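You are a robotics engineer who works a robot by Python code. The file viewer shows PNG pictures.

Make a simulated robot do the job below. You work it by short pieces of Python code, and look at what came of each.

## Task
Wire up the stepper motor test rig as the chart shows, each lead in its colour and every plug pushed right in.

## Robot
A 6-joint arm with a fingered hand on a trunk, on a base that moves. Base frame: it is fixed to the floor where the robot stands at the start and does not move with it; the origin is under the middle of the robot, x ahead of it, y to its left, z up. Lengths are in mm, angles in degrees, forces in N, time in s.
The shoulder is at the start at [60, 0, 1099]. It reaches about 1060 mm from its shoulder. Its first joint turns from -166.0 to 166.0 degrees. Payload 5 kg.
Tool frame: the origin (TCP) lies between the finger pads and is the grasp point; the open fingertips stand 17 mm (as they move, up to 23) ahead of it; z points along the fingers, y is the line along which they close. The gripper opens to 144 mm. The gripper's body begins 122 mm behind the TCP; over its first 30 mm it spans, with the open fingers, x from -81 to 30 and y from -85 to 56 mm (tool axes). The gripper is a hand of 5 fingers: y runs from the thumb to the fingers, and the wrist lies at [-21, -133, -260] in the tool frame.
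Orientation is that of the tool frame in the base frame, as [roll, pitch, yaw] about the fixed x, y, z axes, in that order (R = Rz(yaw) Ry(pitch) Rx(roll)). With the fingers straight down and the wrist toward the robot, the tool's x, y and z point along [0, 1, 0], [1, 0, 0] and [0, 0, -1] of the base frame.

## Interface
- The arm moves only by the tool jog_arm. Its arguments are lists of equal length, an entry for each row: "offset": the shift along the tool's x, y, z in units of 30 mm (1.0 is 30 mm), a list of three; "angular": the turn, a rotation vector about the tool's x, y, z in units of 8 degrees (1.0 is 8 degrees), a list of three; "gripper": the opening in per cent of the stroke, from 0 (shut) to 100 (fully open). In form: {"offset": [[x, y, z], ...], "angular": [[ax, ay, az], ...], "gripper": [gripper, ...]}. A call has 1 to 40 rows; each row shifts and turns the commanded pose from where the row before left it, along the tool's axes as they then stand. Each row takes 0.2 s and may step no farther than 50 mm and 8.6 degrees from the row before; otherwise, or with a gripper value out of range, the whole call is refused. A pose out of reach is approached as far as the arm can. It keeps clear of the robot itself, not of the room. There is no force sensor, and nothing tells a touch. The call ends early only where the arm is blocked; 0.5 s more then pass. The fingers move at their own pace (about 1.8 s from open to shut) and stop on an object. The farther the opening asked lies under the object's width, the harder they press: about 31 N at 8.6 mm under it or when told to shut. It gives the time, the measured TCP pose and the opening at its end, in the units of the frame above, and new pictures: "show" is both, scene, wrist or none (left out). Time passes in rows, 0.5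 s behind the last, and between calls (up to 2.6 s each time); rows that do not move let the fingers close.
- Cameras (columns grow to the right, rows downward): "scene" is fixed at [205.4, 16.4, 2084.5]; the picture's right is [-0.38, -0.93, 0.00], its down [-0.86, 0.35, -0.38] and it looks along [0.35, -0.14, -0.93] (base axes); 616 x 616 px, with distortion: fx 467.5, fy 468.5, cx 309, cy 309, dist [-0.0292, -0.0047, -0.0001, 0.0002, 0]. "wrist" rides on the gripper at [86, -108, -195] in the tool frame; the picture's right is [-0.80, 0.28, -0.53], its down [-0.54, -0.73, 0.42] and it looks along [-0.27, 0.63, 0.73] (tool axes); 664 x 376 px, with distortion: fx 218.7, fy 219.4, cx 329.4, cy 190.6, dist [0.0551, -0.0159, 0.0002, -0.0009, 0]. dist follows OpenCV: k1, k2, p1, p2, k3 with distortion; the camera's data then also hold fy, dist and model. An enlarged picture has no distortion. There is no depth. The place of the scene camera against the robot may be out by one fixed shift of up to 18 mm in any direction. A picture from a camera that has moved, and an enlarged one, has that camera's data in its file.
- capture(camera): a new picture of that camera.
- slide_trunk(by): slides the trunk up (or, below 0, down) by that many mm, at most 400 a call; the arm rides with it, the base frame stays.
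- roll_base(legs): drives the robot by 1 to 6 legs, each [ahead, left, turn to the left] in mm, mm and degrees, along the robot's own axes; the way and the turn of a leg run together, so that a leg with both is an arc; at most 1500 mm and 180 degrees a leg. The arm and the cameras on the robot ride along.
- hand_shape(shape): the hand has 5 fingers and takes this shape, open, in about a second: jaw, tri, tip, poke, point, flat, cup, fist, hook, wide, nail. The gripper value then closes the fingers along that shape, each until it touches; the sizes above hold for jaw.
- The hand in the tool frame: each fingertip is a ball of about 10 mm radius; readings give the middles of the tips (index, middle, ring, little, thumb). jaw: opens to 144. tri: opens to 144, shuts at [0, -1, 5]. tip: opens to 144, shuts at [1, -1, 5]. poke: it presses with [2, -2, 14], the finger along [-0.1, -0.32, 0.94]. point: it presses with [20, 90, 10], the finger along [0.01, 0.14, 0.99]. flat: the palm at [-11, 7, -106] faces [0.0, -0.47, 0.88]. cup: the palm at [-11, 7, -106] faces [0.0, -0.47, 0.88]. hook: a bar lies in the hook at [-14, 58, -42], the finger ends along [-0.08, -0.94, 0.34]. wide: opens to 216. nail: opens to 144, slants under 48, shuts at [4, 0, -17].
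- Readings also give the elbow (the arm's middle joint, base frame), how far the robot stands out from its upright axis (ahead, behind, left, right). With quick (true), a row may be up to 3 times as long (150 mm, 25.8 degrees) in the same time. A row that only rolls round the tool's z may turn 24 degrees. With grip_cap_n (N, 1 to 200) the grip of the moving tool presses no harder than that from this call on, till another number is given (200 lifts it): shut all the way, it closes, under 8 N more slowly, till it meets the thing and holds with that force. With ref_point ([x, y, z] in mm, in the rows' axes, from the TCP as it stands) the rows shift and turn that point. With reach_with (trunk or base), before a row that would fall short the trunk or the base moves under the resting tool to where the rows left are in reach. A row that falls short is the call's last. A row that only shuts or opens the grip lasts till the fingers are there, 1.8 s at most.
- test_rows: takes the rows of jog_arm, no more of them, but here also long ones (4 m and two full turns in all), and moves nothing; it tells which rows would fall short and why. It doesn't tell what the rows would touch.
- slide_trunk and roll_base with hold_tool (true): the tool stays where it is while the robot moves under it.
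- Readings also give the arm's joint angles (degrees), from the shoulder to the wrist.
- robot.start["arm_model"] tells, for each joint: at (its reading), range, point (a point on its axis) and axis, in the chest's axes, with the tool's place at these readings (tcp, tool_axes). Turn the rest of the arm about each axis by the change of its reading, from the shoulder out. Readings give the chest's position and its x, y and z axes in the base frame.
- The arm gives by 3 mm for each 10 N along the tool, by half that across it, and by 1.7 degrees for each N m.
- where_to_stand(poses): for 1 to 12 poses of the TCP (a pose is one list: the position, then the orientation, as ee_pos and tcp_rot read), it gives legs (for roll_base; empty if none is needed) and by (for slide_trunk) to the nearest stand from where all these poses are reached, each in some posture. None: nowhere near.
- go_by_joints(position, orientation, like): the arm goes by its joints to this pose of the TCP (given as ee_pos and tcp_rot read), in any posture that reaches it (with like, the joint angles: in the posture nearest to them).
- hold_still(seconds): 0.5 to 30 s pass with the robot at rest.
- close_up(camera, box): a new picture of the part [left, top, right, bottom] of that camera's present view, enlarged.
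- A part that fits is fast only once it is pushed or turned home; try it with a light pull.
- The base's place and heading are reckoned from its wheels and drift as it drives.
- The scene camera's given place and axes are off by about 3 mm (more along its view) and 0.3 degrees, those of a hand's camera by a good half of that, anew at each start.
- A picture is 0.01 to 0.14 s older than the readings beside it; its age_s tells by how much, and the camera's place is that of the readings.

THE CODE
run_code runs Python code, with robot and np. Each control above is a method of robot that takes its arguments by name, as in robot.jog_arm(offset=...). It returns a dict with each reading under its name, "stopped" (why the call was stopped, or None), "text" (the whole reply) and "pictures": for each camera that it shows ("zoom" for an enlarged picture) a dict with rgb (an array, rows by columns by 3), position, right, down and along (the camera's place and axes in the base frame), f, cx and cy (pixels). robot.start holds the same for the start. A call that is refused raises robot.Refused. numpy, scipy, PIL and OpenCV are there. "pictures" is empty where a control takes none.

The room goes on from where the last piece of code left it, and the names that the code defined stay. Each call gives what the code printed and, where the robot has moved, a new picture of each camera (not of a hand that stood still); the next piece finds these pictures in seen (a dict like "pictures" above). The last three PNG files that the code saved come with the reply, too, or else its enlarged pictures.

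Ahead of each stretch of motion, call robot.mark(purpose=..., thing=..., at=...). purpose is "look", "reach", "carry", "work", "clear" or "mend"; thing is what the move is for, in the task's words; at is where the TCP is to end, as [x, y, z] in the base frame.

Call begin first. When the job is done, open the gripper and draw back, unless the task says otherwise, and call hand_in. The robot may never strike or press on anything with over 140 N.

Request:
begin()

```text
The code runs in /workdir/runs/start0.
time_s: 0.0
ee_pos: [171.6, -452.3, 1178.7]
tcp_rot: [180.0, 0.0, 90.0]
gripper_width: 143.6
shape: jaw
fingertips: [[9.0, 80.5, 4.4], [-15.7, 82.0, 5.4], [-38.7, 83.1, -0.1], [-60.9, 80.0, -25.7], [-0.1, -83.2, 2.9]]
joint angles: [92.6, 3.6, 0.0, 93.2, 4.4, 104.0, -128.8]
elbow: [56.3, -61.7, 1448.6]
trunk travel left (down, up): [-508.0, 82.0]
robot x, y, heading: [-0.4, -2.3, -0.1]
stands out: [319.0, 319.0, 319.0, 541.0]
chest position: [0.0, -0.4, 1098.7]
chest axes: [[1.0, 0.0, 0.0003], [0.0, 1.0, 0.0008], [-0.0003, -0.0008, 1.0]]
at 0 s; pictures: scene, wrist
```

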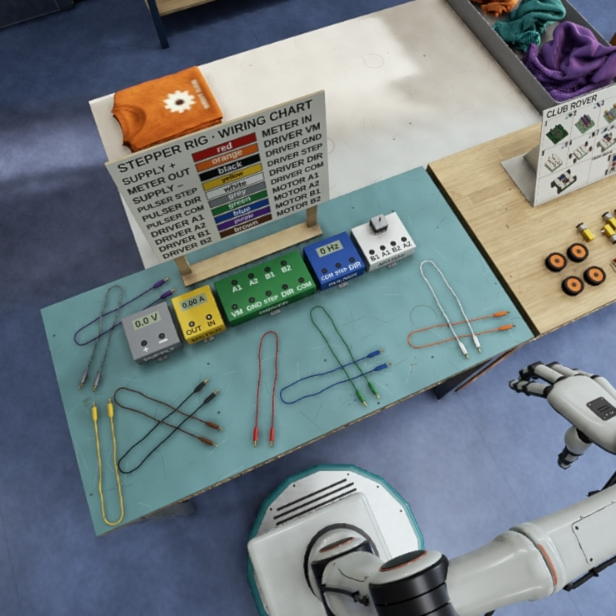

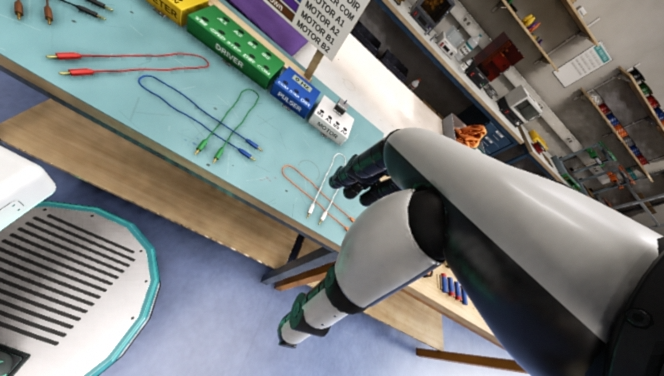

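```python
print(robot.start.keys())
print(robot.start['arm_model'])
print(robot.start['text'])
for k,v in robot.start['pictures'].items():
    print(k,{a:b for a,b in v.items() if a!='rgb'})
r=robot.close_up(camera='scene',box=[100,80,340,280])
print(r['text'])
r=robot.close_up(camera='scene',box=[110,240,270,380])
r=robot.close_up(camera='scene',box=[260,190,420,330])
print({a:b for a,b in r['pictures']['zoom'].items() if a!='rgb'}, r['pictures']['zoom']['rgb'].shape)
```

```text
dict_keys(['stopped', 'text', 'time_s', 'ee_pos', 'tcp_rot', 'gripper_width', 'shape', 'fingertips', 'joint angles', 'elbow', 'trunk travel left (down, up)', 'robot x, y, heading', 'stands out', 'chest position', 'chest axes', 'pictures', 'arm_model'])
{'at': [92.61, 3.63, 0.0, 93.23, 4.42, 104.01, -128.81], 'range': [[-164.0, 164.0], [-84.0, 118.0], [0.0, 0.0], [2.0, 147.0], [-164.0, 164.0], [-164.0, 164.0], [-172.0, 172.0]], 'point': [[60.3, 0.7, -171.4], [60.3, 0.8, 0.2], [60.1, -5.8, 106.1], [57.7, -60.3, 350.8], [51.5, -195.1, 374.1], [38.9, -471.9, 341.0], [81.0, -471.9, 285.1]], 'axis': [[-0.0003, -0.0008, -1.0], [0.999, -0.0455, -0.0003], [0.0, 0.0, 0.0], [0.999, -0.0455, -0.0003], [-0.0452, -0.9919, -0.1187], [0.8395, -0.5433, 0.0067], [0.6015, -0.001, -0.7989]], 'slides': [False, False, False, False, False, False, False], 'tcp': [172.2, -450.8, 80.7], 'tool_axes': [[0.0006, 1.0, -0.0007], [1.0, -0.0006, -0.0004], [-0.0004, -0.0007, -1.0]]}
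time_s: 0.0
ee_pos: [171.6, -452.3, 1178.7]
tcp_rot: [180.0, 0.0, 90.0]
gripper_width: 143.6
shape: jaw
fingertips: [[9.0, 80.5, 4.4], [-15.7, 82.0, 5.4], [-38.7, 83.1, -0.1], [-60.9, 80.0, -25.7], [-0.1, -83.2, 2.9]]
joint angles: [92.6, 3.6, 0.0, 93.2, 4.4, 104.0, -128.8]
elbow: [56.3, -61.7, 1448.6]
trunk travel left (down, up): [-508.0, 82.0]
robot x, y, heading: [-0.4, -2.3, -0.1]
stands out: [319.0, 319.0, 319.0, 541.0]
chest position: [0.0, -0.4, 1098.7]
chest axes: [[1.0, 0.0, 0.0003], [0.0, 1.0, 0.0008], [-0.0003, -0.0008, 1.0]]
scene {'position': array([ 205.4,   16.4, 2084.5]), 'right': array([-0.3781, -0.9258,  0.    ]), 'down': array([-0.8575,  0.3502, -0.3769]), 'along': array([ 0.3489, -0.1425, -0.9263]), 'f': 467.5, 'cx': 309.0, 'cy': 309.0, 'fy': 468.5, 'dist': array([-0.0292, -0.0047, -0.0001,  0.0002,  0.    ]), 'model': 'radial', 'age_s': 0.114}
wrist {'position': array([  62.6, -367.7, 1373.1]), 'right': array([ 0.2821, -0.7964,  0.5349]), 'down': array([-0.7259, -0.5417, -0.4238]), 'along': array([ 0.6273, -0.2687, -0.7309]), 'f': 218.7, 'cx': 329.4, 'cy': 190.6, 'fy': 219.4, 'dist': array([ 0.0551, -0.0159,  0.0002, -0.0009,  0.    ]), 'model': 'radial', 'age_s': 0.108}
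2.53 times; it has an f, cx and cy of its own
{'position': array([ 205.4,   16.4, 2084.5]), 'right': array([-0.3781, -0.9258,  0.    ]), 'down': array([-0.8575,  0.3502, -0.3769]), 'along': array([ 0.3489, -0.1425, -0.9263]), 'f': 1794.1, 'cx': 188.6, 'cy': 496.2, 'age_s': 0.114} (616, 616, 3)
at 0 s; pictures: 002_zoom.png, 003_zoom.png, 004_zoom.png
```

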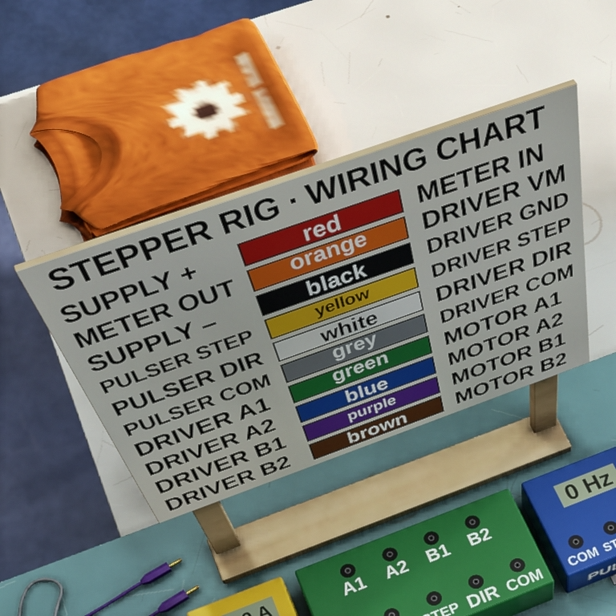

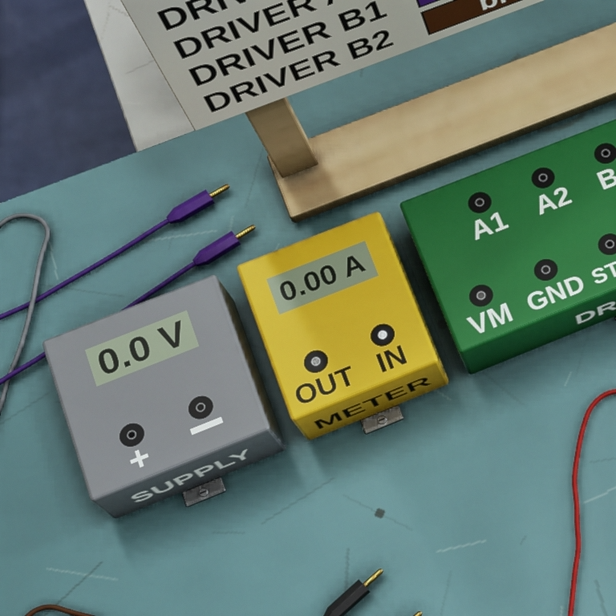

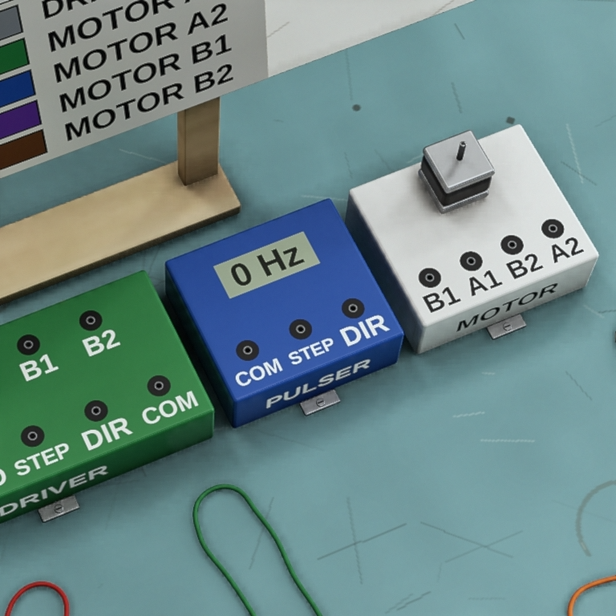

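```python
r=robot.close_up(camera='scene',box=[60,270,200,410])
r=robot.close_up(camera='scene',box=[80,370,250,540])
r=robot.close_up(camera='scene',box=[240,300,400,460])
```

```text
at 0 s; pictures: 005_zoom.png, 006_zoom.png, 007_zoom.png
```

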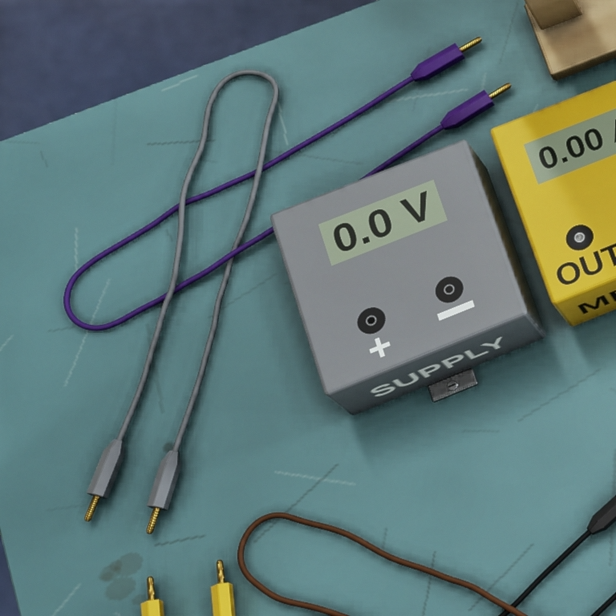

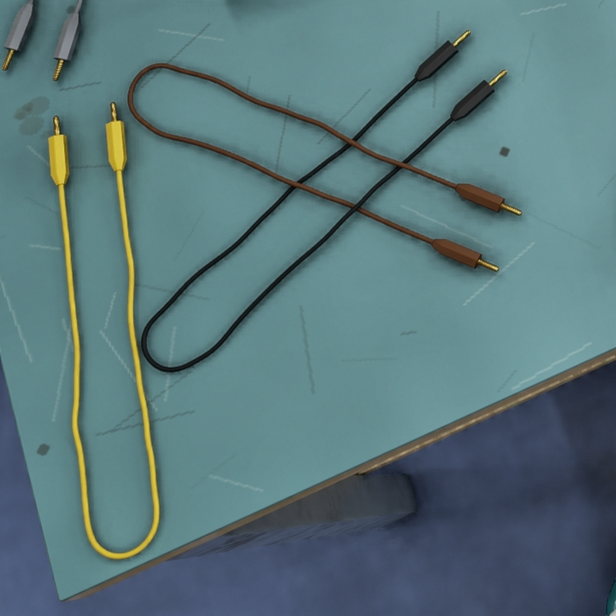

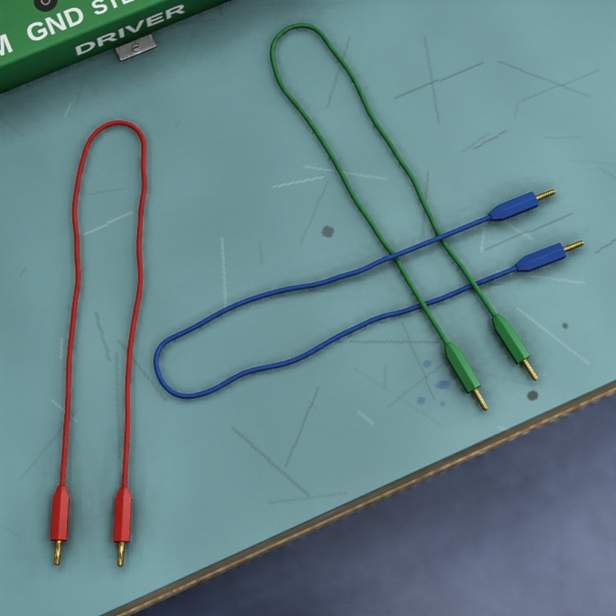

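```python
r=robot.close_up(camera='scene',box=[395,245,535,385])
r=robot.close_up(camera='scene',box=[210,235,320,345])
r=robot.close_up(camera='wrist',box=[150,0,380,230])
```

```text
at 0 s; pictures: 008_zoom.png, 009_zoom.png, 010_zoom.png
```

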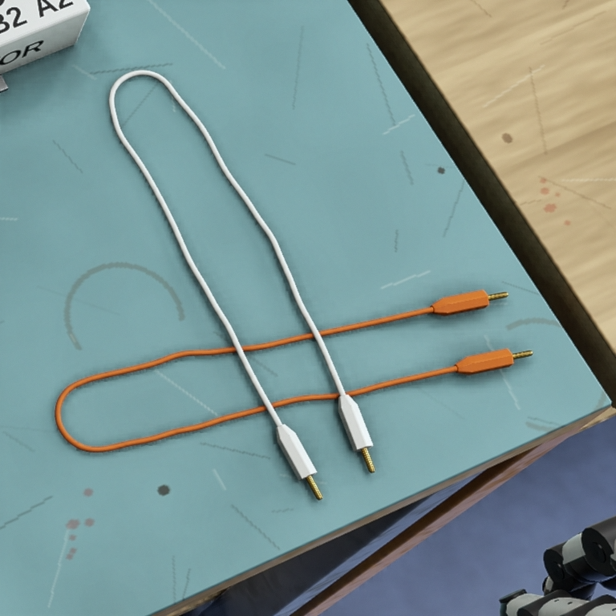

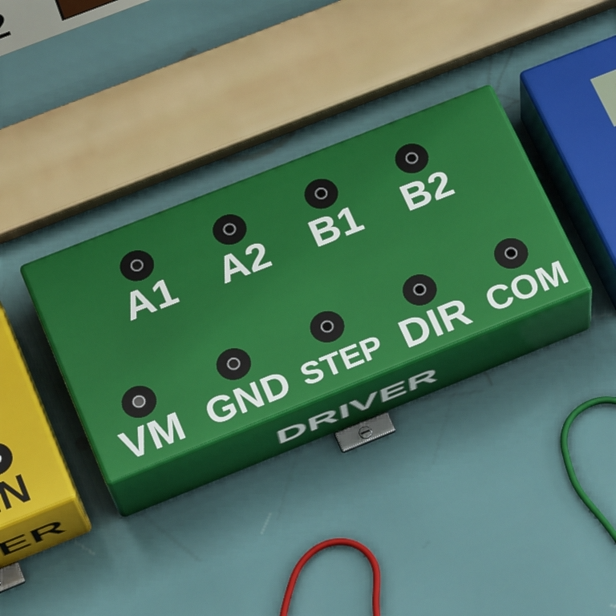

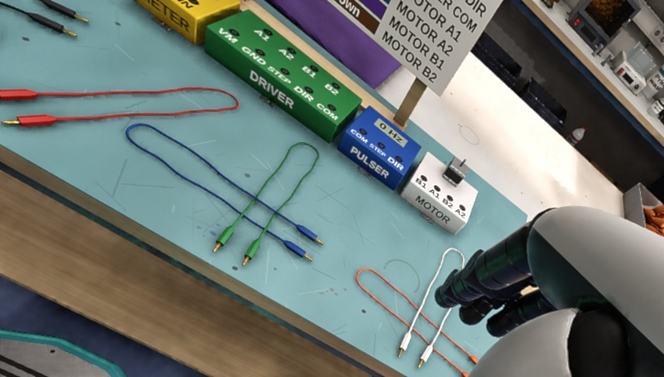

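```python
import cv2, pickle, os
from PIL import Image, ImageDraw
from scipy.spatial.transform import Rotation as Rot
from scipy.optimize import least_squares
np.set_printoptions(precision=2,suppress=True,linewidth=160)
def cam_axes(p):
    M=np.array([p['right'],p['down'],p['along']],float)
    U,S,Vt=np.linalg.svd(M); return U@Vt
def ray(p,u,v):
    if 'dist' in p and p['dist'] is not None:
        K=np.array([[p['f'],0,p['cx']],[0,p.get('fy',p['f']),p['cy']],[0,0,1]])
        x,y=cv2.undistortPoints(np.array([[[u,v]]],float),K,np.array(p['dist'],float))[0,0]
    else:
        x=(u-p['cx'])/p['f']; y=(v-p['cy'])/p.get('fy',p['f'])
    d=cam_axes(p).T@np.array([x,y,1.]); return np.array(p['position'],float),d/np.linalg.norm(d)
def proj(p,X):
    X=np.atleast_2d(np.array(X,float)); c=(X-p['position'])@cam_axes(p).T
    x=c[:,0]/c[:,2]; y=c[:,1]/c[:,2]
    if 'dist' in p and p['dist'] is not None:
        k1,k2,p1,p2,k3=p['dist']; r2=x*x+y*y; s=1+k1*r2+k2*r2*r2+k3*r2**3
        x,y=x*s+2*p1*x*y+p2*(r2+2*x*x),y*s+p1*(r2+2*y*y)+2*p2*x*y
    return np.c_[x*p['f']+p['cx'],y*p.get('fy',p['f'])+p['cy']]
def onz(p,u,v,z):
    o,d=ray(p,u,v); return o+d*(z-o[2])/d[2]
def tri(rays):
    A=np.zeros((3,3));b=np.zeros(3)
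    for o,d in rays:
        M=np.eye(3)-np.outer(d,d);A+=M;b+=M@o
    X=np.linalg.solve(A,b)
    return X,[np.linalg.norm(np.cross(X-o,d)) for o,d in rays]
def zoom(cam,box):
    return robot.close_up(camera=cam,box=[int(round(b)) for b in box])['pictures']['zoom']
def save(img,name): Image.fromarray(np.ascontiguousarray(img)).save(name)
S0=robot.start['pictures']['scene']; W0=robot.start['pictures']['wrist']
Z={}
Z['w_drv']=zoom('wrist',[180,0,290,90])
Z['w_mot']=zoom('wrist',[260,60,370,150])
Z['w_plug']=zoom('wrist',[170,110,280,180])
for k in Z: print(k,Z[k]['rgb'].shape,Z[k]['f'])
```

```text
w_drv (377, 664, 3) 950.5
w_mot (377, 664, 3) 938.5
w_plug (377, 664, 3) 1189.5
at 0 s; pictures: 011_zoom.png, 012_zoom.png, 013_zoom.png
```

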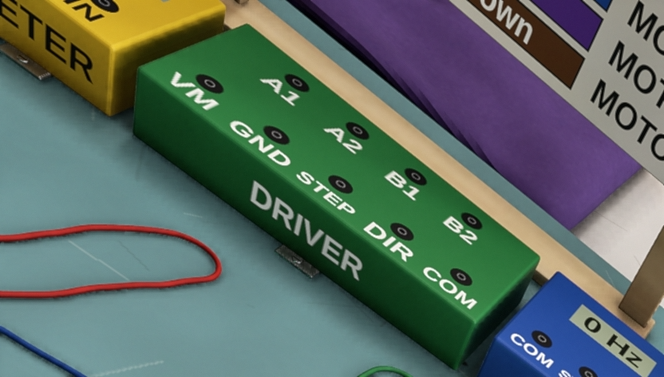

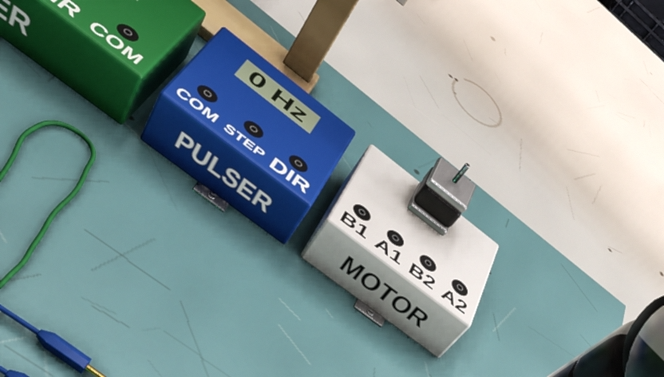

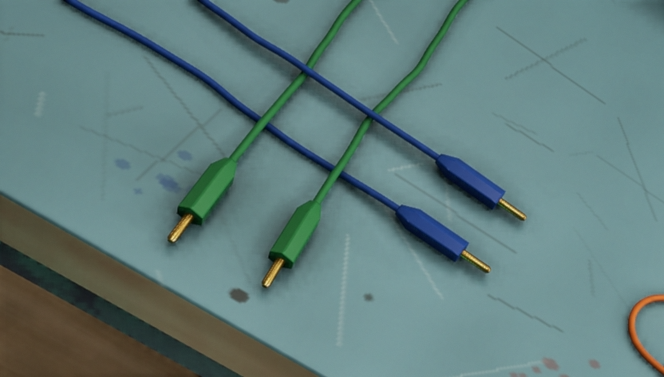

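```python
Z['s_sup']=zoom('scene',[120,275,224,379])
Z['s_drv']=zoom('scene',[212,238,316,342])
Z['s_mot']=zoom('scene',[310,200,414,304])
def refine_sock(p,u,v,rad=22):
    img=p['rgb'].astype(float); g=img.max(2)
    u0,v0=int(round(u)),int(round(v))
    y0,y1,x0,x1=max(0,v0-rad),min(g.shape[0],v0+rad+1),max(0,u0-rad),min(g.shape[1],u0+rad+1)
    sub=g[y0:y1,x0:x1]
    lo=np.percentile(sub,5); hi=np.percentile(sub,60)
    m=(sub<(lo+hi)/2).astype(np.uint8)
    cs,_=cv2.findContours(m,cv2.RETR_EXTERNAL,cv2.CHAIN_APPROX_NONE)
    cs=[c for c in cs if len(c)>8 and cv2.pointPolygonTest(cv2.convexHull(c),(float(u-x0),float(v-y0)),False)>=0]
    if not cs: return None
    c=max(cs,key=cv2.contourArea); h=cv2.convexHull(c); M=cv2.moments(h)
    e=cv2.fitEllipse(c)
    return np.array([M['m10']/M['m00']+x0,M['m01']/M['m00']+y0]),e[1]
```

```text
at 0 s; pictures: 014_zoom.png, 015_zoom.png, 016_zoom.png
```

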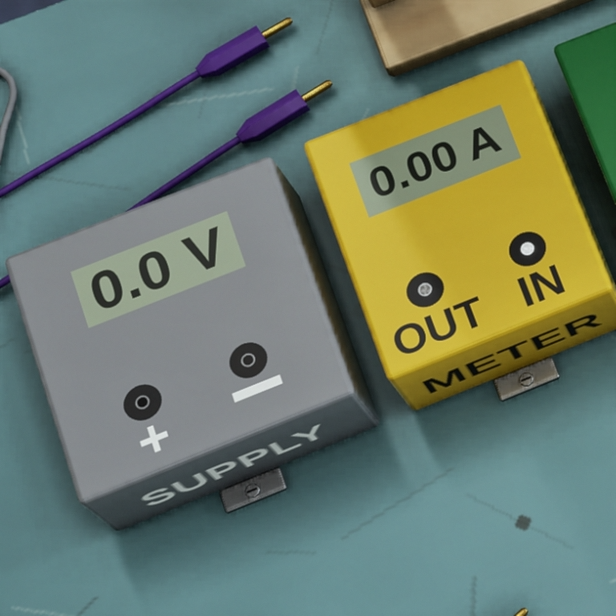

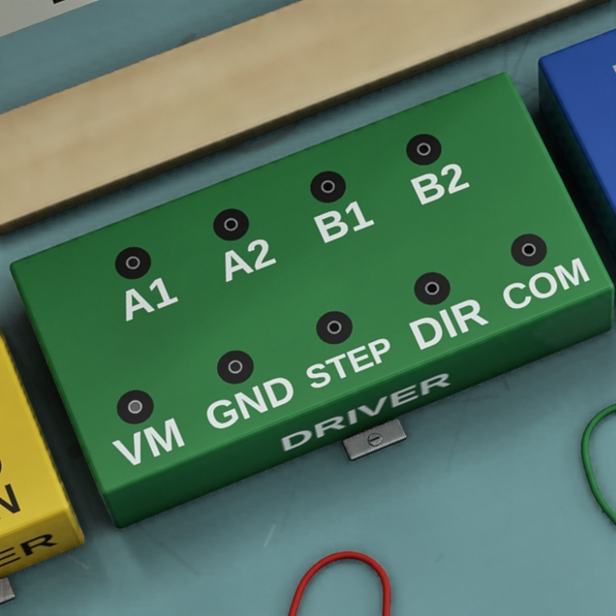

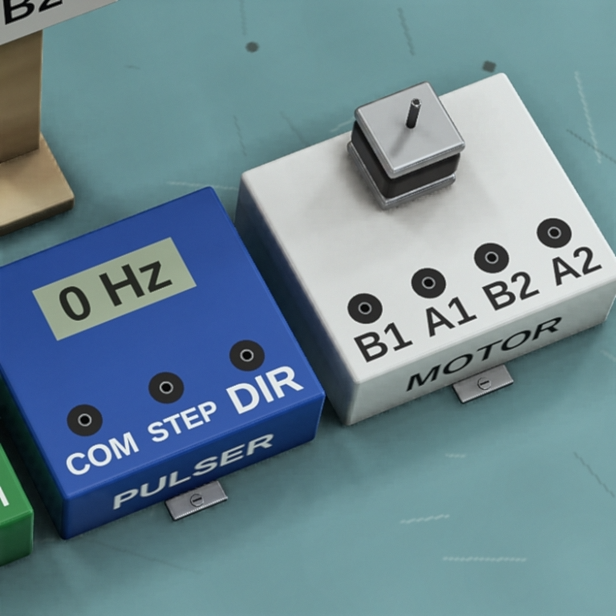

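```python
sc={'S+':('s_sup',142,402),'S-':('s_sup',248,360),'MOUT':('s_sup',425,290),'MIN':('s_sup',527,249),
'A1':('s_drv',133,262),'A2':('s_drv',231,224),'B1':('s_drv',328,186),'B2':('s_drv',423,149),
'VM':('s_drv',135,407),'GND':('s_drv',235,367),'STEP':('s_drv',334,327),'DIR':('s_drv',432,288),'COM':('s_drv',528,249),
'PCOM':('s_mot',84,420),'PSTEP':('s_mot',166,387),'PDIR':('s_mot',246,355),
'MB1':('s_mot',365,308),'MA1':('s_mot',428,283),'MB2':('s_mot',491,258),'MA2':('s_mot',554,233)}
wc={'A1':('w_drv',296,82),'A2':('w_drv',357,131),'B1':('w_drv',415,177),'B2':('w_drv',471,221),
'VM':('w_drv',209,84),'GND':('w_drv',276,135),'STEP':('w_drv',340,184),'DIR':('w_drv',401,231),'COM':('w_drv',461,277),
'PCOM':('w_mot',207,94),'PSTEP':('w_mot',253,129),'PDIR':('w_mot',298,163),
'MB1':('w_mot',362,212),'MA1':('w_mot',395,238),'MB2':('w_mot',428,263),'MA2':('w_mot',460,288)}
OBS=[] # (name, cam kind, pic, u, v)
for n,(k,u,v) in sc.items():
    r=refine_sock(Z[k],u,v,25)
    ok=r is not None and np.hypot(*(r[0]-[u,v]))<2
    print(n,r and r[0]-[u,v], r and np.round(r[1],1),end=' | ')
    uv=r[0] if ok else np.array([u,v],float)
    sc[n]=(k,*uv)
    if n in wc:
        k2,u2,v2=wc[n]; r2=refine_sock(Z[k2],u2,v2,17)
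        ok=r2 is not None and np.hypot(*(r2[0]-[u2,v2]))<1.5
        uv2=r2[0] if ok else np.array([u2,v2],float); wc[n]=(k2,*uv2)
        X,e=tri([ray(Z[k],*uv),ray(Z[k2],*uv2)]); print(ok,X,np.round(e,2))
    else: print()
```

```text
S+ [0.15 0.09] [33.2 38.4] | 
S- [-0.08 -0.15] [33.1 38. ] | 
MOUT [-0.18 -0.63] [32.5 36.9] | 
MIN [ 0.02 -0.52] [32.6 36.6] | 
A1 [-0.49  0.52] [31.1 35.3] | True [805.78  -5.8  905.37] [4.45 4.45]
A2 [-0.41  0.37] [30.9 35. ] | True [806.85 -55.37 905.6 ] [4.34 4.34]
B1 [-0.49  0.47] [30.7 34.8] | True [ 808.09 -104.98  905.75] [4.28 4.28]
B2 [0.18 0.03] [30.3 34.3] | True [ 809.32 -154.5   905.95] [4.21 4.21]
VM [-0.19 -0.41] [32.6 36.3] | True [735.64  17.1  905.48] [4.4 4.4]
GND [-0.07 -0.33] [32.2 36. ] | True [736.94 -32.54 905.52] [4.38 4.38]
STEP [-0.04  0.17] [32.1 35.6] | True [738.07 -82.12 905.78] [4.26 4.26]
DIR [-0.4   0.12] [31.9 35.1] | True [ 739.44 -131.69  905.71] [4.22 4.22]
COM [0.33 0.52] [31.4 35. ] | True [ 740.57 -181.25  905.96] [4.11 4.11]
PCOM [ 0.16 -0.11] [30.7 34.6] | True [ 742.28 -252.04  906.32] [3.93 3.93]
PSTEP [-0.15  0.42] [30.6 34.4] | True [ 743.25 -295.05  906.47] [3.87 3.87]
PDIR [0.52 0.12] [30.1 34.3] | True [ 744.26 -337.88  906.68] [3.73 3.73]
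MB1 [-0.41  0.13] [29.4 33.7] | True [ 745.71 -401.4   906.94] [3.68 3.68]
MA1 [ 0.14 -0.32] [29.1 34. ] | True [ 746.49 -435.91  907.24] [3.62 3.62]
MB2 [ 0.13 -0.4 ] [28.9 34.2] | True [ 747.2  -470.35  907.54] [3.59 3.59]
MA2 [-0.26 -0.47] [28.7 34. ] | True [ 748.15 -505.01  907.49] [3.55 3.55]
at 0 s; pictures: none, as the robot has not moved
```

```python
Z['s_gp']=zoom('scene',[60,275,164,379])
Z['s_bb']=zoom('scene',[130,360,234,464])
Z['s_gb']=zoom('scene',[300,320,404,424])
```

```text
at 0 s; pictures: 017_zoom.png, 018_zoom.png, 019_zoom.png
```

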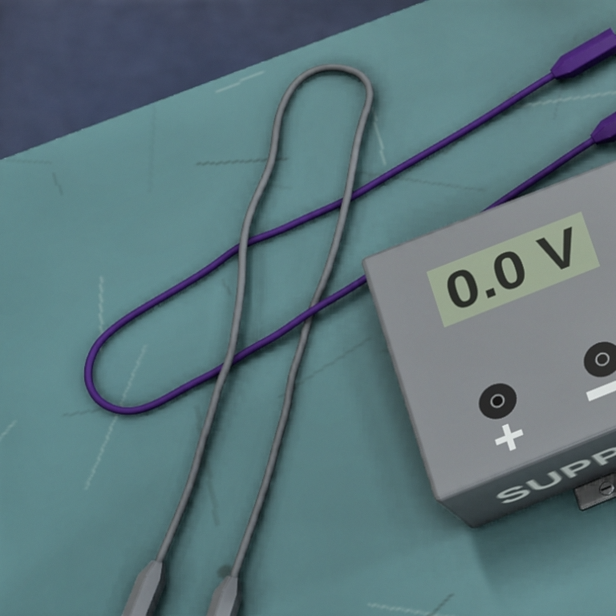

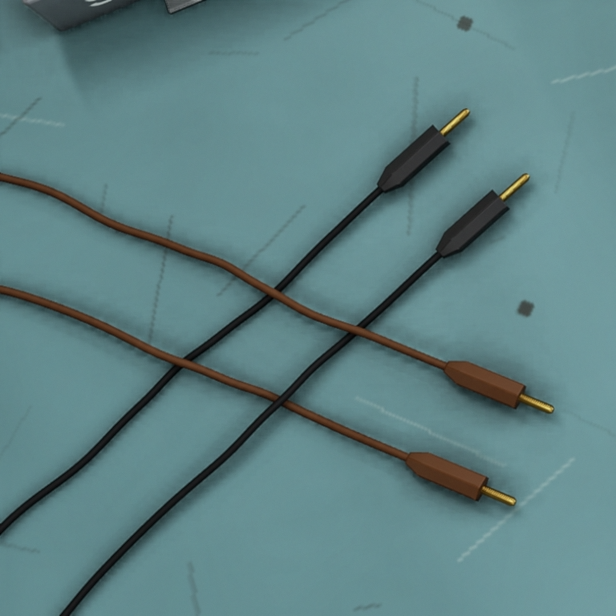

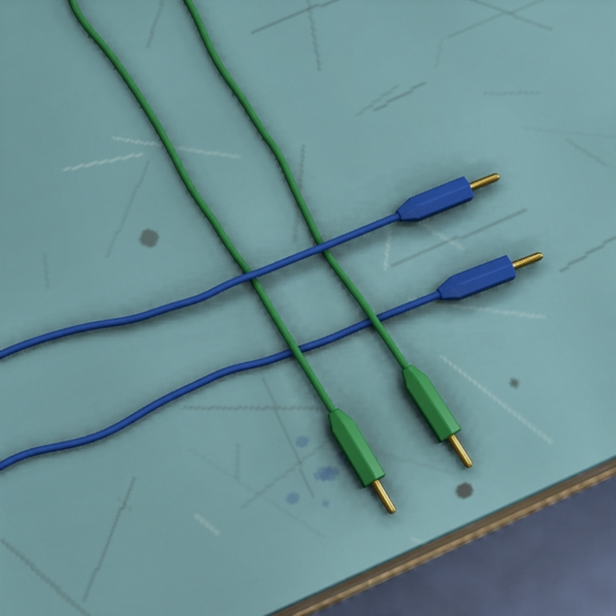

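```python
Z['s_red']=zoom('scene',[215,365,319,469])
Z['s_yg']=zoom('scene',[55,345,159,449])
Z['s_wo']=zoom('scene',[420,275,524,379])
```

```text
at 0 s; pictures: 020_zoom.png, 021_zoom.png, 022_zoom.png
```

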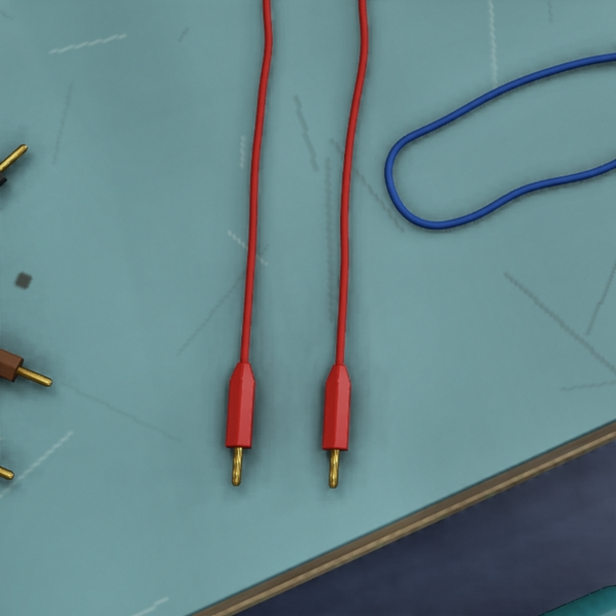

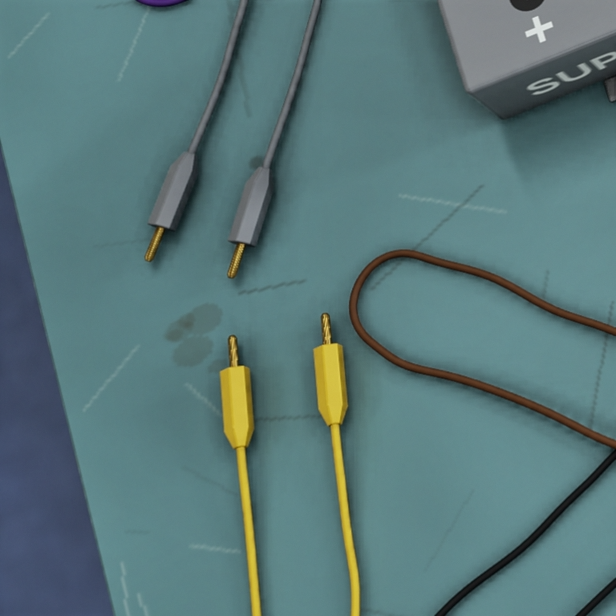

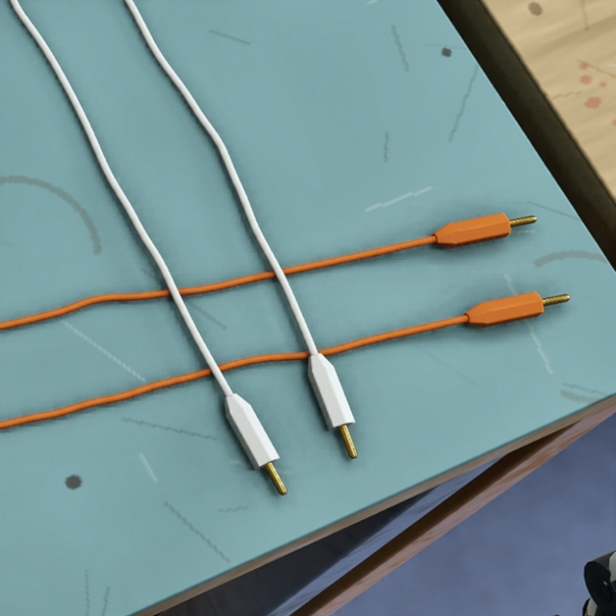

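```python
PL={ # pic, pin tip, body front, body rear
'red1':('s_red',(236.5,486),(238,447),(244.5,363)),'red2':('s_red',(333.5,488),(335,449),(340,366)),
'blk1':('s_bb',(468.5,110),(441,135),(382,188)),'blk2':('s_bb',(528.5,174.5),(501,199),(441,254)),
'brn1':('s_bb',(554,410),(520,397),(447,367)),'brn2':('s_bb',(516,502),(483,490),(408,458)),
'blu1':('s_gb',(499,177),(469,187),(398,215)),'blu2':('s_gb',(543,256),(512,266),(440,294)),
'grn1':('s_gb',(393.5,513),(375,481),(333,410)),'grn2':('s_gb',(470,466),(451,435),(408,367)),
'gry1':('s_yg',(148.5,261),(161,227),(190,153)),'gry2':('s_yg',(231,278),(242,243),(265,168)),
'yel1':('s_yg',(232.5,335),(235,368),(241,447)),'yel2':('s_yg',(325.5,313),(328,346),(335,425)),
'wht1':('s_wo',(284.5,494.5),(268,462),(230,394)),'wht2':('s_wo',(354.5,458.5),(343,425),(314,354)),
'org1':('s_wo',(537,218.5),(509,223),(435,239)),'org2':('s_wo',(569.5,297),(541,302),(467,319)),
'pur1':('s_sup',(292,20),(263,35),(198,72)),'pur2':('s_sup',(332,82),(303,98),(239,139))}
wp={'grn1':(169.5,242),'grn2':(265.5,287),'blu1':(526,219),'blu2':(490,271)}
for n in wp:
    print(n,tri([ray(Z[PL[n][0]],*PL[n][1]),ray(Z['w_plug'],*wp[n])]))
# epipolar fit of the shift
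pairs=[(ray(Z[sc[n][0]],*sc[n][1:]),ray(Z[wc[n][0]],*wc[n][1:])) for n in wc]+[(ray(Z[PL[n][0]],*PL[n][1]),ray(Z['w_plug'],*wp[n])) for n in wp]
def res(s):
    out=[]
    for (o1,d1),(o2,d2) in pairs:
        n=np.cross(d1,d2);n/=np.linalg.norm(n); out.append((o1+s-o2)@n)
    return np.r_[out,s/30]
s=least_squares(res,np.zeros(3)); print(s.x,s.fun)
SH=s.x
for i,((o1,d1),(o2,d2)) in enumerate(pairs): print(tri([(o1+SH,d1),(o2,d2)])[0],end=' ')
```

```text
grn1 (array([ 358.03, -209.8 ,  859.62]), [np.float64(3.813683292543082), np.float64(3.8136832925430784)])
grn2 (array([ 364.07, -250.43,  859.32]), [np.float64(4.0170828165087125), np.float64(4.017082816508806)])
blu1 (array([ 478.9 , -320.37,  862.76]), [np.float64(4.241591255161643), np.float64(4.241591255161659)])
blu2 (array([ 437.18, -322.17,  863.65]), [np.float64(4.070448546067568), np.float64(4.0704485460677375)])
[ 5.09 -7.05  0.33] [-0.49 -0.31 -0.26 -0.22 -0.34 -0.33 -0.13 -0.13  0.01  0.21  0.2   0.34  0.17  0.14  0.03 -0.08  0.8   0.42 -0.19  0.21  0.17 -0.24  0.01]
[807.12  -9.55 907.23] [808.4  -58.95 907.29] [ 809.89 -108.42  907.25] [ 811.37 -157.83  907.22] [736.89  13.2  907.53] [738.38 -36.26 907.4 ] [739.73 -85.67 907.46] [ 741.35 -135.1   907.16] [ 742.77 -184.55  907.14] [ 744.95 -255.26  907.05] [ 746.23 -298.28  906.89] [ 747.57 -341.17  906.77] [ 749.54 -404.87  906.51] [ 750.62 -439.51  906.5 ] [ 751.63 -474.13  906.5 ] [ 752.88 -509.    906.14] [ 359.66 -213.34  862.83] [ 365.93 -253.78  861.94] [ 481.65 -323.66  863.22] [ 439.81 -325.44  864.31]
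at 0 s; pictures: none, as the robot has not moved
```

```python
def sp(p):
    q=dict(p); q['position']=np.array(p['position'])+SH; return q
ZB=907.; ZP=863.
SOCK={n:onz(sp(Z[k]),u,v,ZB) for n,(k,u,v) in sc.items()}
for n in SOCK: print(n,SOCK[n])
PLUG={}
for n,(k,a,b,c) in PL.items():
    A,B,C=[onz(sp(Z[k]),*q,ZP) for q in (a,b,c)]
    d=(A-C)/np.linalg.norm(A-C); PLUG[n]=(A,d)
    print(n,A,'yaw %.1f'%np.degrees(np.arctan2(d[1],d[0])),'pin %.1f body %.1f'%(np.linalg.norm(A-B),np.linalg.norm(B-C)))
def ortho(p,z,xr=(250,1050),yr=(-750,650),s=0.8):
    H=int((xr[1]-xr[0])*s);W=int((yr[1]-yr[0])*s)
    vv,uu=np.mgrid[0:H,0:W]
    X=np.c_[(xr[1]-vv/s).ravel(),(yr[1]-uu/s).ravel(),np.full(H*W,z)]
    uv=proj(p,X).astype(np.float32)
    im=cv2.remap(p['rgb'],uv[:,0].reshape(H,W),uv[:,1].reshape(H,W),cv2.INTER_CUBIC)
    return im
def grid(im,xr=(250,1050),yr=(-750,650),s=0.8,step=100):
    im=im.copy()
    for x in range(int(np.ceil(xr[0]/step))*step,int(xr[1]),step):
        v=int((xr[1]-x)*s); cv2.line(im,(0,v),(12,v),(255,255,0),1); cv2.putText(im,str(x),(14,v+4),0,0.4,(255,255,0))
    for y in range(int(np.ceil(yr[0]/step))*step,int(yr[1]),step):
        u=int((yr[1]-y)*s); cv2.line(im,(u,0),(u,12),(255,255,0),1); cv2.putText(im,str(y),(u-12,24),0,0.4,(255,255,0))
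    return im
big=zoom('scene',[30,140,560,560])
save(grid(ortho(sp(big),858)),'o.png')
# chart corners
for nm,a in {'post L base':(187,274),'post R base':(312,229),'base FL':(187,287),'base FR':(322,238)}.items(): print(nm,onz(sp(S0),*a,865))
```

```text
S+ [729.63 270.58 907.  ]
S- [731.1  221.12 907.  ]
MOUT [733.52 137.05 907.  ]
MIN [735.03  87.66 907.  ]
A1 [807.07  -9.36 907.  ]
A2 [808.45 -58.84 907.  ]
B1 [ 809.93 -108.33  907.  ]
B2 [ 811.42 -157.76  907.  ]
VM [737.    13.33 907.  ]
GND [738.44 -36.14 907.  ]
STEP [739.89 -85.65 907.  ]
DIR [ 741.38 -135.06  907.  ]
COM [ 742.84 -184.57  907.  ]
PCOM [ 745.03 -255.37  907.  ]
PSTEP [ 746.23 -298.35  907.  ]
PDIR [ 747.55 -341.27  907.  ]
MB1 [ 749.36 -404.79  907.  ]
MA1 [ 750.42 -439.4   907.  ]
MB2 [ 751.41 -473.94  907.  ]
MA2 [ 752.47 -508.58  907.  ]
red1 [374.13  90.32 863.  ] yaw 156.4 pin 16.1 body 35.4
red2 [357.69  52.25 863.  ] yaw 156.4 pin 16.1 body 34.9
blk1 [586.68 143.97 863.  ] yaw -67.5 pin 16.3 body 34.5
blk2 [548.11 127.89 863.  ] yaw -67.7 pin 16.0 body 35.1
brn1 [444.95 149.84 863.  ] yaw -133.1 pin 16.2 body 35.5
brn2 [414.24 177.21 863.  ] yaw -133.1 pin 15.5 body 36.2
blu1 [ 481.64 -323.63  863.  ] yaw -91.3 pin 14.9 body 35.9
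blu2 [ 440.12 -325.89  863.  ] yaw -91.9 pin 15.2 body 36.0
grn1 [ 359.94 -213.59  863.  ] yaw -173.7 pin 16.0 body 36.1
grn2 [ 365.94 -253.71  863.  ] yaw -172.6 pin 15.8 body 35.4
gry1 [689.08 473.17 863.  ] yaw 146.8 pin 16.0 body 35.5
gry2 [667.07 439.96 863.  ] yaw 150.3 pin 16.3 body 35.4
yel1 [641.08 444.94 863.  ] yaw -8.1 pin 15.3 body 36.0
yel2 [635.01 403.73 863.  ] yaw -8.4 pin 15.3 body 36.3
wht1 [ 372.06 -523.51  863.  ] yaw 179.4 pin 16.6 body 35.8
wht2 [ 374.94 -562.24  863.  ] yaw 171.0 pin 16.6 body 36.1
org1 [ 446.64 -704.37  863.  ] yaw -100.4 pin 14.0 body 37.7
org2 [ 406.05 -697.39  863.  ] yaw -99.8 pin 14.2 body 37.5
pur1 [914.34 161.41 863.  ] yaw -78.8 pin 15.7 body 35.7
pur2 [874.31 152.49 863.  ] yaw -76.2 pin 15.8 body 36.0
post L base [905.96 109.1  865.  ]
post R base [ 908.3  -285.45  865.  ]
base FL [865.89 121.   865.  ]
base FR [ 867.94 -301.34  865.  ]
at 0 s; pictures: o.png
```

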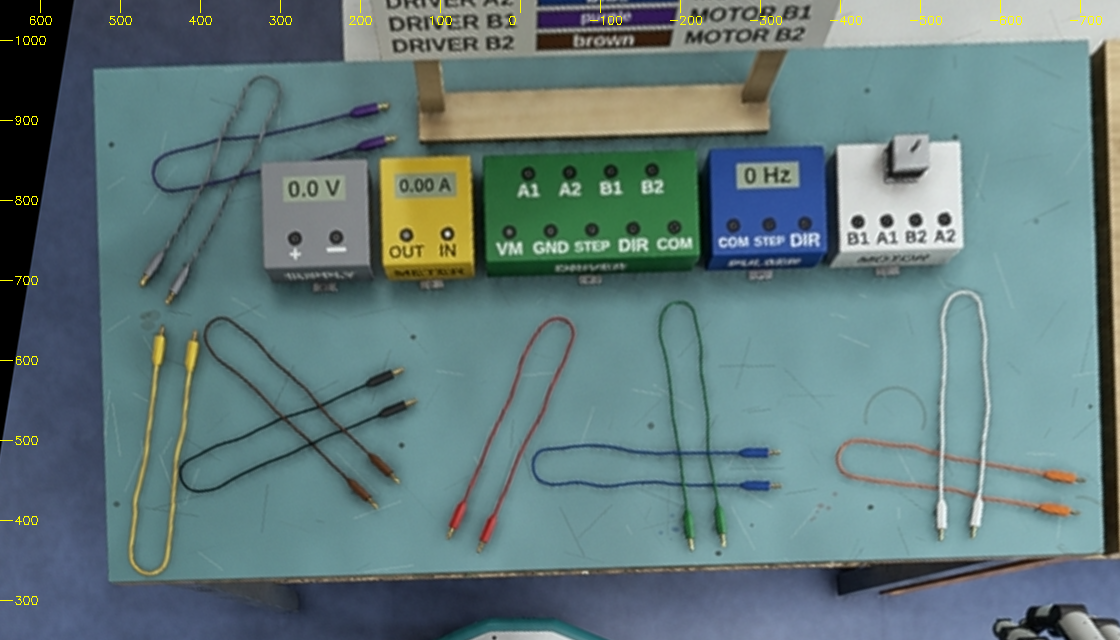

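```python
AM=robot.start['arm_model']
JI=[0,1,3,4,5,6]
AX=np.array([AM['axis'][i] for i in JI]);AX/=np.linalg.norm(AX,axis=1)[:,None]
PT=np.array([AM['point'][i] for i in JI]); Q0=np.array([AM['at'][i] for i in JI]); RNG=np.array([AM['range'][i] for i in JI])
T0=np.array(AM['tcp']); R0=np.array(AM['tool_axes']).T
U,_,Vt=np.linalg.svd(R0);R0=U@Vt
def rod(a,t):
    K=np.array([[0,-a[2],a[1]],[a[2],0,-a[0]],[-a[1],a[0],0]]); return np.eye(3)+np.sin(t)*K+(1-np.cos(t))*K@K
def fk(q,chest=(0,0,1098.7,0)):
    R=Rot.from_euler('z',chest[3],degrees=True).as_matrix() if chest[3] else np.eye(3); t=np.array(chest[:3],float)
    P=[];A=[]
    for i in range(6):
        P.append(R@PT[i]+t);A.append(R@AX[i])
        Ri=rod(AX[i],np.radians(q[i]-Q0[i])); t=t+R@(PT[i]-Ri@PT[i]); R=R@Ri
    return R@T0+t,R@R0,np.array(P),np.array(A)
def ik(p,R,q,chest=(0,0,1098.7,0),it=60,lim=True):
    q=np.array(q,float)
    for k in range(it):
        t,Rc,P,A=fk(q,chest)
        e=np.r_[p-t,300*Rot.from_matrix(R@Rc.T).as_rotvec()]
        n=np.linalg.norm(e)
        if n<0.05: break
        J=np.r_[np.cross(A,t-P).T,300*A.T]
        dq=np.degrees(np.linalg.solve(J.T@J+np.eye(6)*(20+n*3),J.T@e))
        m=np.abs(dq).max()
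        if m>25: dq*=25/m
        q+=dq
        if lim: q=np.clip(q,RNG[:,0],RNG[:,1])
    return q,n
def sing(q):
    t,Rc,P,A=fk(q); J=np.r_[np.cross(A,t-P).T,300*A.T]; return np.linalg.svd(J)[1][-1]
rs=np.random.RandomState(0)
def ik_all(p,R,chest=(0,0,1098.7,0),n=14):
    out=[]
    for k in range(n):
        q=rs.uniform(RNG[:,0],RNG[:,1]); q[0]=-np.degrees(np.arctan2(p[1]-chest[1],p[0]-chest[0]))+chest[3]+20; q[1]=30;q[2]=80
        q,e=ik(p,R,q,chest,lim=False)
        q=(q+180)%360-180
        if e<0.1 and not any(np.abs(q-o).max()<2 for o in out): out.append(q)
    return out
print(fk(Q0)[0],fk(Q0)[2], R0.T@(PT[5]-T0), R0.T@AX[5], R0.T@(PT[4]-T0))
Z['s_chart']=zoom('scene',[100,80,340,280])
Z['w_chart']=zoom('wrist',[230,0,400,96])
```

```text
[ 172.2 -450.8 1179.4] [[  60.3    0.7  927.3]
 [  60.3    0.8 1098.9]
 [  57.7  -60.3 1449.5]
 [  51.5 -195.1 1472.8]
 [  38.9 -471.9 1439.7]
 [  81.  -471.9 1383.8]] [ -21.3   -91.27 -204.35] [-0.   0.6  0.8] [ -21.36 -133.39 -260.23]
at 0 s; pictures: 024_zoom.png, 025_zoom.png
```

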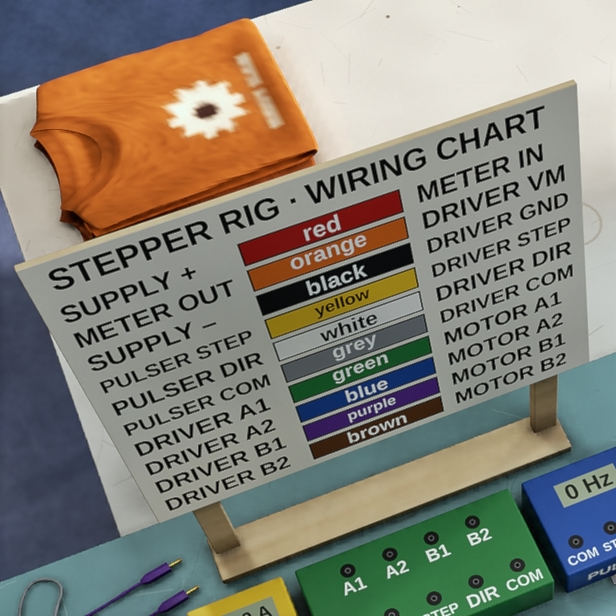

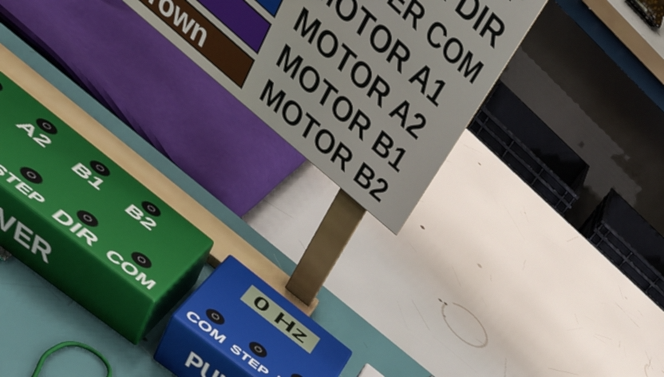

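```python
X,e=tri([ray(sp(Z['s_chart']),589,367),ray(Z['w_chart'],396,235)]);print('chart BR',X,e)
X2,e=tri([ray(sp(Z['s_chart']),543,431),ray(Z['w_chart'],298,301)]);print('post foot',X2,e)
def onplane(p,u,v,P,n):
    o,d=ray(p,u,v); return o+d*((P-o)@n)/(d@n)
nrm=np.array([np.cos(np.radians(1.65)),np.sin(np.radians(1.65)),0])
for nm,uv in {'BL':(160,522),'TL':(18,272),'TR':(577,85)}.items(): print(nm,onplane(sp(Z['s_chart']),*uv,X,nrm))
for nm,uv in {'sup RL':(8,258),'sup RR':(270,158),'sup FL':(82,503),'sup FR':(355,395),'met RL':(305,143),'met RR':(520,60),'met FL':(390,378)}.items(): print(nm,onz(sp(Z['s_sup']),*uv,ZB))
for nm,uv in {'RL':(243,175),'RR':(501,72),'FL':(350,385)}.items(): print('mot',nm,onz(sp(Z['s_mot']),*uv,ZB))
print('shaft',tri([ray(sp(Z['s_mot']),416,100),ray(Z['w_mot'],468,165)]))
robot.mark(purpose='reach',thing='red lead, first plug',at=[400,78,863])
r=robot.hand_shape(shape='nail'); print(r['text'])
```

```text
chart BR [ 901.31 -336.51  988.81] [np.float64(2.207199462245581), np.float64(2.20719946224581)]
post foot [ 917.5  -289.38  863.51] [np.float64(2.9514009583599465), np.float64(2.951400958360079)]
BL [887.19 153.69 997.28]
TL [ 887.47  144.02 1381.89]
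TR [ 900.45 -306.62 1382.28]
sup RL [820.77 310.02 907.  ]
sup RR [823.67 184.98 907.  ]
sup FL [693.88 307.24 907.  ]
sup FR [696.63 180.91 907.  ]
met RL [824.87 167.76 907.  ]
met RR [827.81  61.72 907.  ]
met FL [698.43 164.01 907.  ]
mot RL [ 839.98 -380.88  907.  ]
mot RR [ 845.78 -525.69  907.  ]
mot FL [ 714.07 -380.54  907.  ]
shaft (array([ 816.68, -455.78,  963.19]), [np.float64(0.11517879480192866), np.float64(0.11517879480211696)])
time_s: 0.9
ee_pos: [171.6, -452.3, 1178.8]
tcp_rot: [180.0, 0.0, 89.9]
gripper_width: 140.3
shape: nail
fingertips: [[0.7, 75.7, 6.0], [-13.1, -4.7, -59.3], [-37.5, -10.1, -76.3], [-51.9, -12.6, -79.1], [-0.1, -83.2, 2.9]]
joint angles: [92.6, 3.6, 0.0, 93.2, 4.5, 104.0, -128.8]
elbow: [56.3, -61.7, 1448.6]
trunk travel left (down, up): [-508.0, 82.0]
robot x, y, heading: [-0.4, -2.3, -0.1]
stands out: [319.0, 319.0, 319.0, 542.0]
chest position: [-0.1, -0.4, 1098.7]
chest axes: [[1.0, 0.0, 0.0004], [0.0, 1.0, 0.0008], [-0.0004, -0.0008, 1.0]]
at 1 s; pictures: scene, wrist
```

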